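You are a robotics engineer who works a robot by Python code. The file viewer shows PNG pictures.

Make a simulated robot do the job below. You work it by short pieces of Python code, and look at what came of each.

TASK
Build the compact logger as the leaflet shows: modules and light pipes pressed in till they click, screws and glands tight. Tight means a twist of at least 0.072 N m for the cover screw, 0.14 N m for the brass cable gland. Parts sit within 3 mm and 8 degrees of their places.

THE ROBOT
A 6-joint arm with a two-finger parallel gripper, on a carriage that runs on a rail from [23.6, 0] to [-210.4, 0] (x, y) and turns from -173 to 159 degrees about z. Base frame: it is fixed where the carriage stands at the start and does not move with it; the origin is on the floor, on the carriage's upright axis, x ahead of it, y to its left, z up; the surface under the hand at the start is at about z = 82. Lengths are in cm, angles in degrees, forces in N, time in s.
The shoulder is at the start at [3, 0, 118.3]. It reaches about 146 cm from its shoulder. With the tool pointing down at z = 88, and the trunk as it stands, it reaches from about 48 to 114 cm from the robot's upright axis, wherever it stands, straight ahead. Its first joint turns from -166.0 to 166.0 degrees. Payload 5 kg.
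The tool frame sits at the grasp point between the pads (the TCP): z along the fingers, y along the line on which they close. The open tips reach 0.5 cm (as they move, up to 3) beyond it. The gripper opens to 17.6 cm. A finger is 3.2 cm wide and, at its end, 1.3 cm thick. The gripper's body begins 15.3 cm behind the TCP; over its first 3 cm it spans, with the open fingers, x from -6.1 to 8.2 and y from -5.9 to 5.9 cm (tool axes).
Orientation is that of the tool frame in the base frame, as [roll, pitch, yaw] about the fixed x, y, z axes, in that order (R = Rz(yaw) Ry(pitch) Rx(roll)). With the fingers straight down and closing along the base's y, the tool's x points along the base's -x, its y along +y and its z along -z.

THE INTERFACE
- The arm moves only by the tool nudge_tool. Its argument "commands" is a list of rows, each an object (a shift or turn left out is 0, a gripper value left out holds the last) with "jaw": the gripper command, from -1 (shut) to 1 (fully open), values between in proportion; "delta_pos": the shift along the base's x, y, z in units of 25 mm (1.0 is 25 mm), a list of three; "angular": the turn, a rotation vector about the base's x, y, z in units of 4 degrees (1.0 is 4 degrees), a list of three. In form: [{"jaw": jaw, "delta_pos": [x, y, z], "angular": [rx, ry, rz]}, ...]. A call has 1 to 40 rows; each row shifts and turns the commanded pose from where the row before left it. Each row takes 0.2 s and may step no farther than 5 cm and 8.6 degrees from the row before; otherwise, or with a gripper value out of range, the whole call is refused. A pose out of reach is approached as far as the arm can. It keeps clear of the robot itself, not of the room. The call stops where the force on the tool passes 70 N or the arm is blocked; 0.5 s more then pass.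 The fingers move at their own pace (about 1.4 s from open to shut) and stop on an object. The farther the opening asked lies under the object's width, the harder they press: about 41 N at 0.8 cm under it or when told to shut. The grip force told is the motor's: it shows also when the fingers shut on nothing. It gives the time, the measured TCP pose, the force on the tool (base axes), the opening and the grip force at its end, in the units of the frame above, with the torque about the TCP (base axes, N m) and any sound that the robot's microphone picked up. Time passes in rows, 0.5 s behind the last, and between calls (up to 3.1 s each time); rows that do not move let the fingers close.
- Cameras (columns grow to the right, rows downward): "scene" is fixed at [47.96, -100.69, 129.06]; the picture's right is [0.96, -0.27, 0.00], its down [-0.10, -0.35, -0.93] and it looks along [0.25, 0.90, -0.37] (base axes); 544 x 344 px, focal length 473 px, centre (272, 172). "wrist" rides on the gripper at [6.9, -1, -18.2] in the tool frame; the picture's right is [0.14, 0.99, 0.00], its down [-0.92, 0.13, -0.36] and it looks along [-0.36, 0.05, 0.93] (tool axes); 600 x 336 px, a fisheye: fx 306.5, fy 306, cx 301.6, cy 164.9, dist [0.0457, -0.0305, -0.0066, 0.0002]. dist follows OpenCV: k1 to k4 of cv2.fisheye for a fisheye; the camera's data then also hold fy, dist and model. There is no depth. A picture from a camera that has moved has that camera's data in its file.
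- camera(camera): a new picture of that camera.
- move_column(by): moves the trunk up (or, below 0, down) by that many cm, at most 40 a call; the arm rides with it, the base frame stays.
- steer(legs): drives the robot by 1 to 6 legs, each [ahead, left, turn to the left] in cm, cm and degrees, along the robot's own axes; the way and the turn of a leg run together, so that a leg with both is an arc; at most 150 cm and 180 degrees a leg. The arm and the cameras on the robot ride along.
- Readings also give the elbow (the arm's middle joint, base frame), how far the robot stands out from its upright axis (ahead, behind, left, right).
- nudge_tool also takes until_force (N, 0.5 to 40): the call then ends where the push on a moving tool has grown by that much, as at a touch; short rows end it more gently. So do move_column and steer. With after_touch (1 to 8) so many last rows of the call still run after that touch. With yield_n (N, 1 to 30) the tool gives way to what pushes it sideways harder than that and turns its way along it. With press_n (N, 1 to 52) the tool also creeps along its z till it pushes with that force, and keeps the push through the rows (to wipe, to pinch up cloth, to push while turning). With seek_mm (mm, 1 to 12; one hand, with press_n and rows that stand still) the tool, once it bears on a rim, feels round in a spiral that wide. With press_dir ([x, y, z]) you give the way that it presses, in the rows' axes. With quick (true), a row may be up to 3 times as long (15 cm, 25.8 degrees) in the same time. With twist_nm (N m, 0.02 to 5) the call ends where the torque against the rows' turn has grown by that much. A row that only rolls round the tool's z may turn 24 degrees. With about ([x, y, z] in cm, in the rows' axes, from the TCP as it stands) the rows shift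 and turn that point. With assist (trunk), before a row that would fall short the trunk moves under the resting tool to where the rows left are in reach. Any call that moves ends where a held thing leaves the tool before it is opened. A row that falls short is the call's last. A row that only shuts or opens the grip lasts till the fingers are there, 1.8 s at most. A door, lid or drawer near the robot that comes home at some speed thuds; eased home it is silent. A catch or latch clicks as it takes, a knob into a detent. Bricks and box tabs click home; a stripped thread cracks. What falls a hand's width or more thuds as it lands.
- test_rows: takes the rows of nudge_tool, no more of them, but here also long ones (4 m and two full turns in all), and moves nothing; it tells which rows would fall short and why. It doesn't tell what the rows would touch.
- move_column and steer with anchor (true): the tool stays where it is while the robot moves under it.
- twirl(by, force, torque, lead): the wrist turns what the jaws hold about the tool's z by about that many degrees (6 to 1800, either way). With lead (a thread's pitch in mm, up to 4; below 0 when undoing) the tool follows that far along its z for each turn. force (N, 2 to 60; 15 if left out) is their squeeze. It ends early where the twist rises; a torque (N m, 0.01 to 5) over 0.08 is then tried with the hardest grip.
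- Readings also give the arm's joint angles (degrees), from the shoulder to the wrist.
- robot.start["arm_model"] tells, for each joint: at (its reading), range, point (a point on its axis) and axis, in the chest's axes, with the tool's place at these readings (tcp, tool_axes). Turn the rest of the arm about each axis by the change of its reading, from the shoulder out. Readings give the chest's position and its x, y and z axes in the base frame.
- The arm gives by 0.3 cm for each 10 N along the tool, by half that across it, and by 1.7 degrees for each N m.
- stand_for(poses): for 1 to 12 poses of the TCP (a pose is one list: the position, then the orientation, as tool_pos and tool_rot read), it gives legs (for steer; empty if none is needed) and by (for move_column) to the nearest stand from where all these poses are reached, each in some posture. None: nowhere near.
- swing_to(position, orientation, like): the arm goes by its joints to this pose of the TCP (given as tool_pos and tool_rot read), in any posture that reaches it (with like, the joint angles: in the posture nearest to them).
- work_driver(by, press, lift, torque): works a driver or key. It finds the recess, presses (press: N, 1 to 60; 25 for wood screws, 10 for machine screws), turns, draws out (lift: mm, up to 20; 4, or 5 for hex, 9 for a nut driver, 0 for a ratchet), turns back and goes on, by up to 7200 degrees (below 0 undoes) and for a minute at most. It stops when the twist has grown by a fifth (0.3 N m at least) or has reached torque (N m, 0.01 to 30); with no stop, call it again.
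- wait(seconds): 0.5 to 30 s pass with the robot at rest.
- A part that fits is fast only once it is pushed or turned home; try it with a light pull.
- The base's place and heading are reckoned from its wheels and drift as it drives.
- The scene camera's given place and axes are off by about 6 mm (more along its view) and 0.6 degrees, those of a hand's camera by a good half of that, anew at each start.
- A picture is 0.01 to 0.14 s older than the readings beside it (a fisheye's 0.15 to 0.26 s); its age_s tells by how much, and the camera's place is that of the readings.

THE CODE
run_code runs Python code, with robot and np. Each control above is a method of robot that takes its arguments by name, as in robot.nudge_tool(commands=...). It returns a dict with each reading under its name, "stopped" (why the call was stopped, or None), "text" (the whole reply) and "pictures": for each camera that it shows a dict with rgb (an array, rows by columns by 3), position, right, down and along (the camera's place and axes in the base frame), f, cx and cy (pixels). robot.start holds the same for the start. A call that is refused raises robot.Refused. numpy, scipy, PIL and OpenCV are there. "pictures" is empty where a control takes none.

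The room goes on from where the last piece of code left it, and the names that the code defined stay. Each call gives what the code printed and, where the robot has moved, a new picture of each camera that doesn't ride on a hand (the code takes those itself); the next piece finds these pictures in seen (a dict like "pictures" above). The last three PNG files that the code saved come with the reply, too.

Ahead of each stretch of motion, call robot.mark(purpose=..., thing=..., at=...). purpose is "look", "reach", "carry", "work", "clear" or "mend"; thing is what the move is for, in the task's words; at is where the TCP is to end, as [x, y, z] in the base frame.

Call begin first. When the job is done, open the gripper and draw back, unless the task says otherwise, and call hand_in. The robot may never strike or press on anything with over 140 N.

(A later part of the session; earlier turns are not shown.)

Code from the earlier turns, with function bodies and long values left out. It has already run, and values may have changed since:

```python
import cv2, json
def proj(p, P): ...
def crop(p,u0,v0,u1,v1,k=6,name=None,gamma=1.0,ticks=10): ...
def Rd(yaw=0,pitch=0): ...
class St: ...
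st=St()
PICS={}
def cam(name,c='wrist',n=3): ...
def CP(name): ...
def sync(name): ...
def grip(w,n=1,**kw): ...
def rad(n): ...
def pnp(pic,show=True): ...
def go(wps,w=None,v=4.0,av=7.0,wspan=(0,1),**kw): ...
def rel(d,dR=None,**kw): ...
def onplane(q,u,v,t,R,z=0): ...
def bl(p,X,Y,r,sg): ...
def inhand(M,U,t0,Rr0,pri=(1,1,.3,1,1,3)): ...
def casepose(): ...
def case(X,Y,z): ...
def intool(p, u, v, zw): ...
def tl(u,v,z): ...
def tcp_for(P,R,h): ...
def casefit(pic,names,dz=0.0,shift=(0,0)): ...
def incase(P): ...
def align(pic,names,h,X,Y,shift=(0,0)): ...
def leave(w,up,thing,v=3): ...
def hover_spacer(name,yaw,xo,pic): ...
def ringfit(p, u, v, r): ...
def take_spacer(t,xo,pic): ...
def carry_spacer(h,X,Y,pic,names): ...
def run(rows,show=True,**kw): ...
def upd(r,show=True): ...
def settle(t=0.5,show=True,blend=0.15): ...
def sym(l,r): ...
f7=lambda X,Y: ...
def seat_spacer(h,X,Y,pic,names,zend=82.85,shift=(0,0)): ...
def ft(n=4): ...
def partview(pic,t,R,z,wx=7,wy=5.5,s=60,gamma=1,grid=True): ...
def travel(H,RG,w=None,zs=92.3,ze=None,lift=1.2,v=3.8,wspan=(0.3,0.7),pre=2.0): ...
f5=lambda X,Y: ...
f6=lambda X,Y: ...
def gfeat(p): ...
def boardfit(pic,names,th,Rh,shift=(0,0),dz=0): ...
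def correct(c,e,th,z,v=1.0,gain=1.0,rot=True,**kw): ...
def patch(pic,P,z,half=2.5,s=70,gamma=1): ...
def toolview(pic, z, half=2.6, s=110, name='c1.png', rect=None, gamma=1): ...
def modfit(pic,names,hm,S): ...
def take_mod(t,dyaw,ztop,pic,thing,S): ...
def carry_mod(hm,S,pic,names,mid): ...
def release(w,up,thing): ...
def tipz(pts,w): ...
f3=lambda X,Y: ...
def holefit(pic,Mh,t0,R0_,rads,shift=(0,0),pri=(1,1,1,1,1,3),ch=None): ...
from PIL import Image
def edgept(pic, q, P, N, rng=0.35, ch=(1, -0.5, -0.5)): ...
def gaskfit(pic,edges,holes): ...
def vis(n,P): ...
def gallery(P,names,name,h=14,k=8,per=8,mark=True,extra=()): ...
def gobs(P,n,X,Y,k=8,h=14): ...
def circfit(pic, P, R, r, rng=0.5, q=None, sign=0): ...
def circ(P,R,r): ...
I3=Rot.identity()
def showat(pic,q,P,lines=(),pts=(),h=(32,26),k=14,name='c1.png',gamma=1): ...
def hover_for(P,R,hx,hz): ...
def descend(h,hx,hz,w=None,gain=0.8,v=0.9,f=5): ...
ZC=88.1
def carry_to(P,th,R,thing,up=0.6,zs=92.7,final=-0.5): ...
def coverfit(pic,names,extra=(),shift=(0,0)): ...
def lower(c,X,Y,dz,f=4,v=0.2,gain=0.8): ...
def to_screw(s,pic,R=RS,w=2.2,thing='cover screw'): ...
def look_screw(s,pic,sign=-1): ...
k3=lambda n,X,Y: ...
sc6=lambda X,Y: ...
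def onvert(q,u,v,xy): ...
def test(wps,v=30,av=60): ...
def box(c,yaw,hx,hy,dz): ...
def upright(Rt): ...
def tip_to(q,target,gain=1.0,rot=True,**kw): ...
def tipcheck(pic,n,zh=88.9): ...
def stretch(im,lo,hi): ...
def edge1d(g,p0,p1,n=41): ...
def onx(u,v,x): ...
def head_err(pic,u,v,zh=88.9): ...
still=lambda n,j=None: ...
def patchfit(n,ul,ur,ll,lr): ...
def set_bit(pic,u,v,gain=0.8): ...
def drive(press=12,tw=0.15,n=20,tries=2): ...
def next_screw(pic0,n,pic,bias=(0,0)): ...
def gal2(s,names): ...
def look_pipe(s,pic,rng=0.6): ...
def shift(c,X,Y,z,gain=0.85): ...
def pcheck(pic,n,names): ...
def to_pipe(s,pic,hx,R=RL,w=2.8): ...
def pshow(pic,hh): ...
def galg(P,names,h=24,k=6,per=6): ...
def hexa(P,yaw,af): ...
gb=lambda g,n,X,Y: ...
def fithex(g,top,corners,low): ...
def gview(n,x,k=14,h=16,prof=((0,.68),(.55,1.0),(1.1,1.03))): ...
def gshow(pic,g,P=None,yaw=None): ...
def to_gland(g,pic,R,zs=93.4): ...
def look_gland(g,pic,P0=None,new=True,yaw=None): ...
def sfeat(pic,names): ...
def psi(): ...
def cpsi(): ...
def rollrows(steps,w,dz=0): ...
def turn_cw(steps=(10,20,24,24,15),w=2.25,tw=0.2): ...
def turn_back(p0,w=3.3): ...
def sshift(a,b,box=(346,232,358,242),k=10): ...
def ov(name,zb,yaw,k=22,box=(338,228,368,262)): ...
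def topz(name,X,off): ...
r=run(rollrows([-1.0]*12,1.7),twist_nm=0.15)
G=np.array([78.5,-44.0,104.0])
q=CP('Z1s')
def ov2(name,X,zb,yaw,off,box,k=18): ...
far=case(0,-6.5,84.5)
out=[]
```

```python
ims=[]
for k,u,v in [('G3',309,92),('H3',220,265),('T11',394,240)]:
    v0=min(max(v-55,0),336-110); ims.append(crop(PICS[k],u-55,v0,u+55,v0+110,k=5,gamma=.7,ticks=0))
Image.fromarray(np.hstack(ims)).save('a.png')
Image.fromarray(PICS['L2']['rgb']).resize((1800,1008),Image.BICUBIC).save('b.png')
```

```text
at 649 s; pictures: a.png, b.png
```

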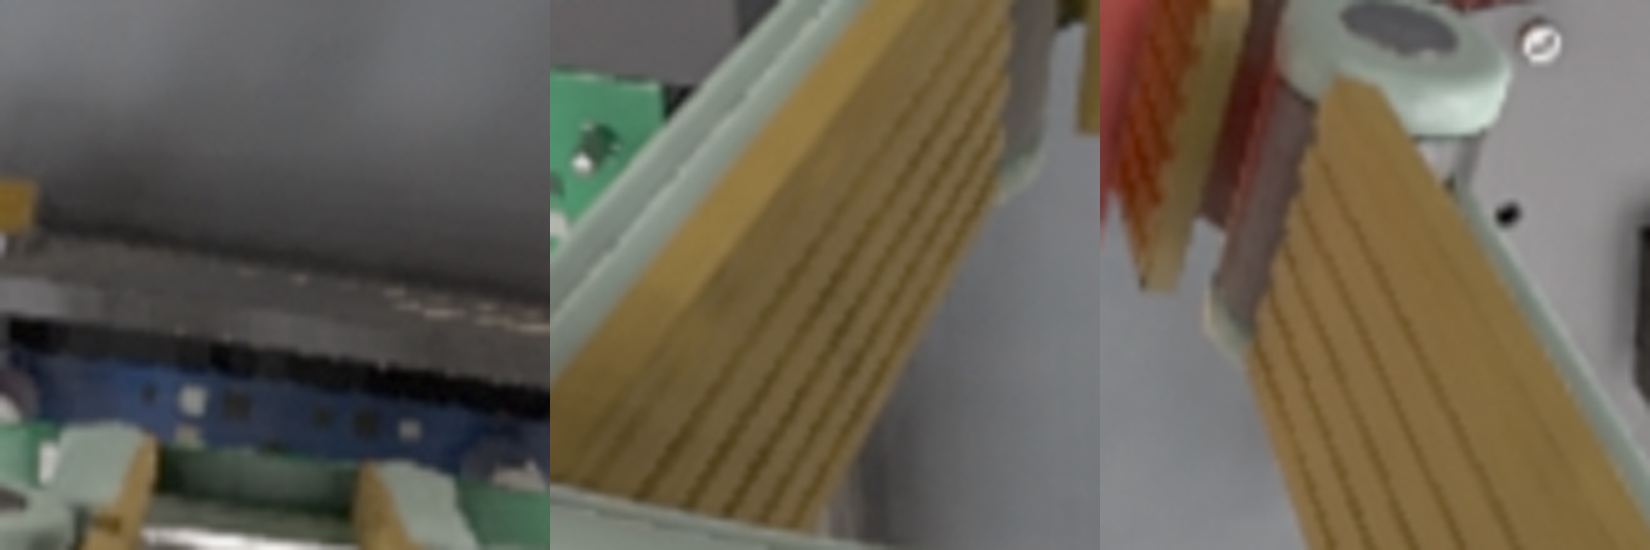

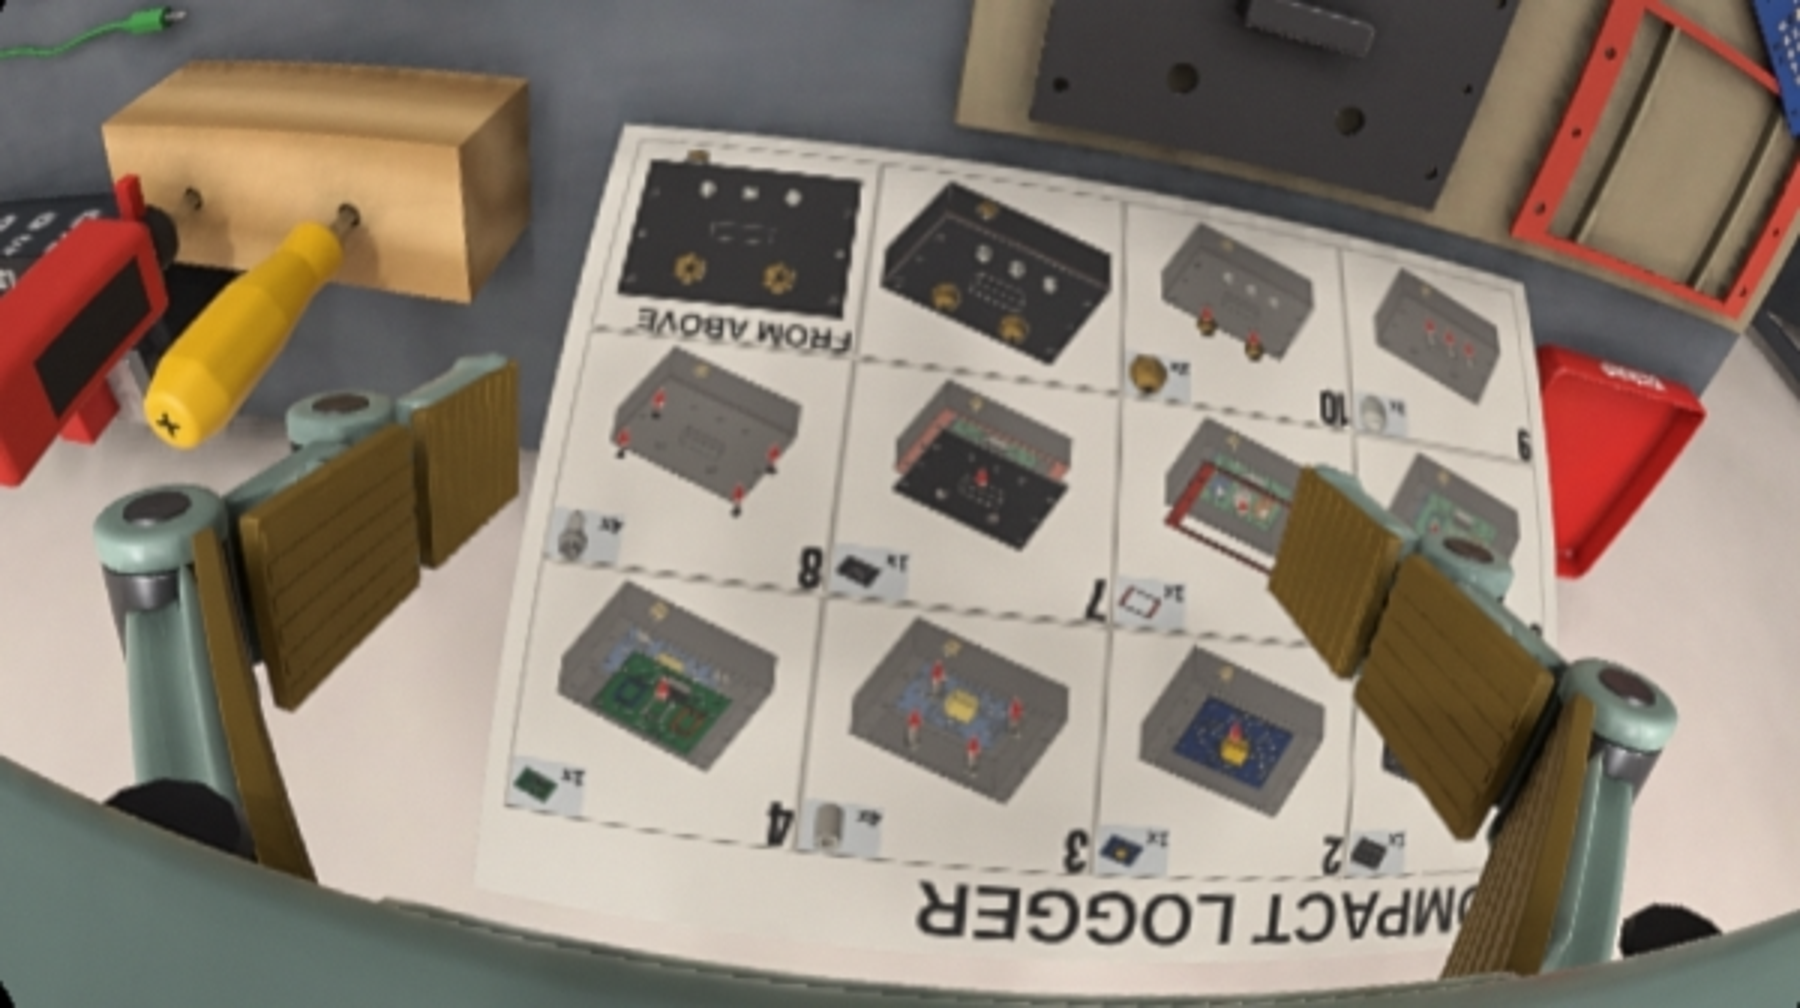

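Request:
hand_in()

```text
Handed in.
```

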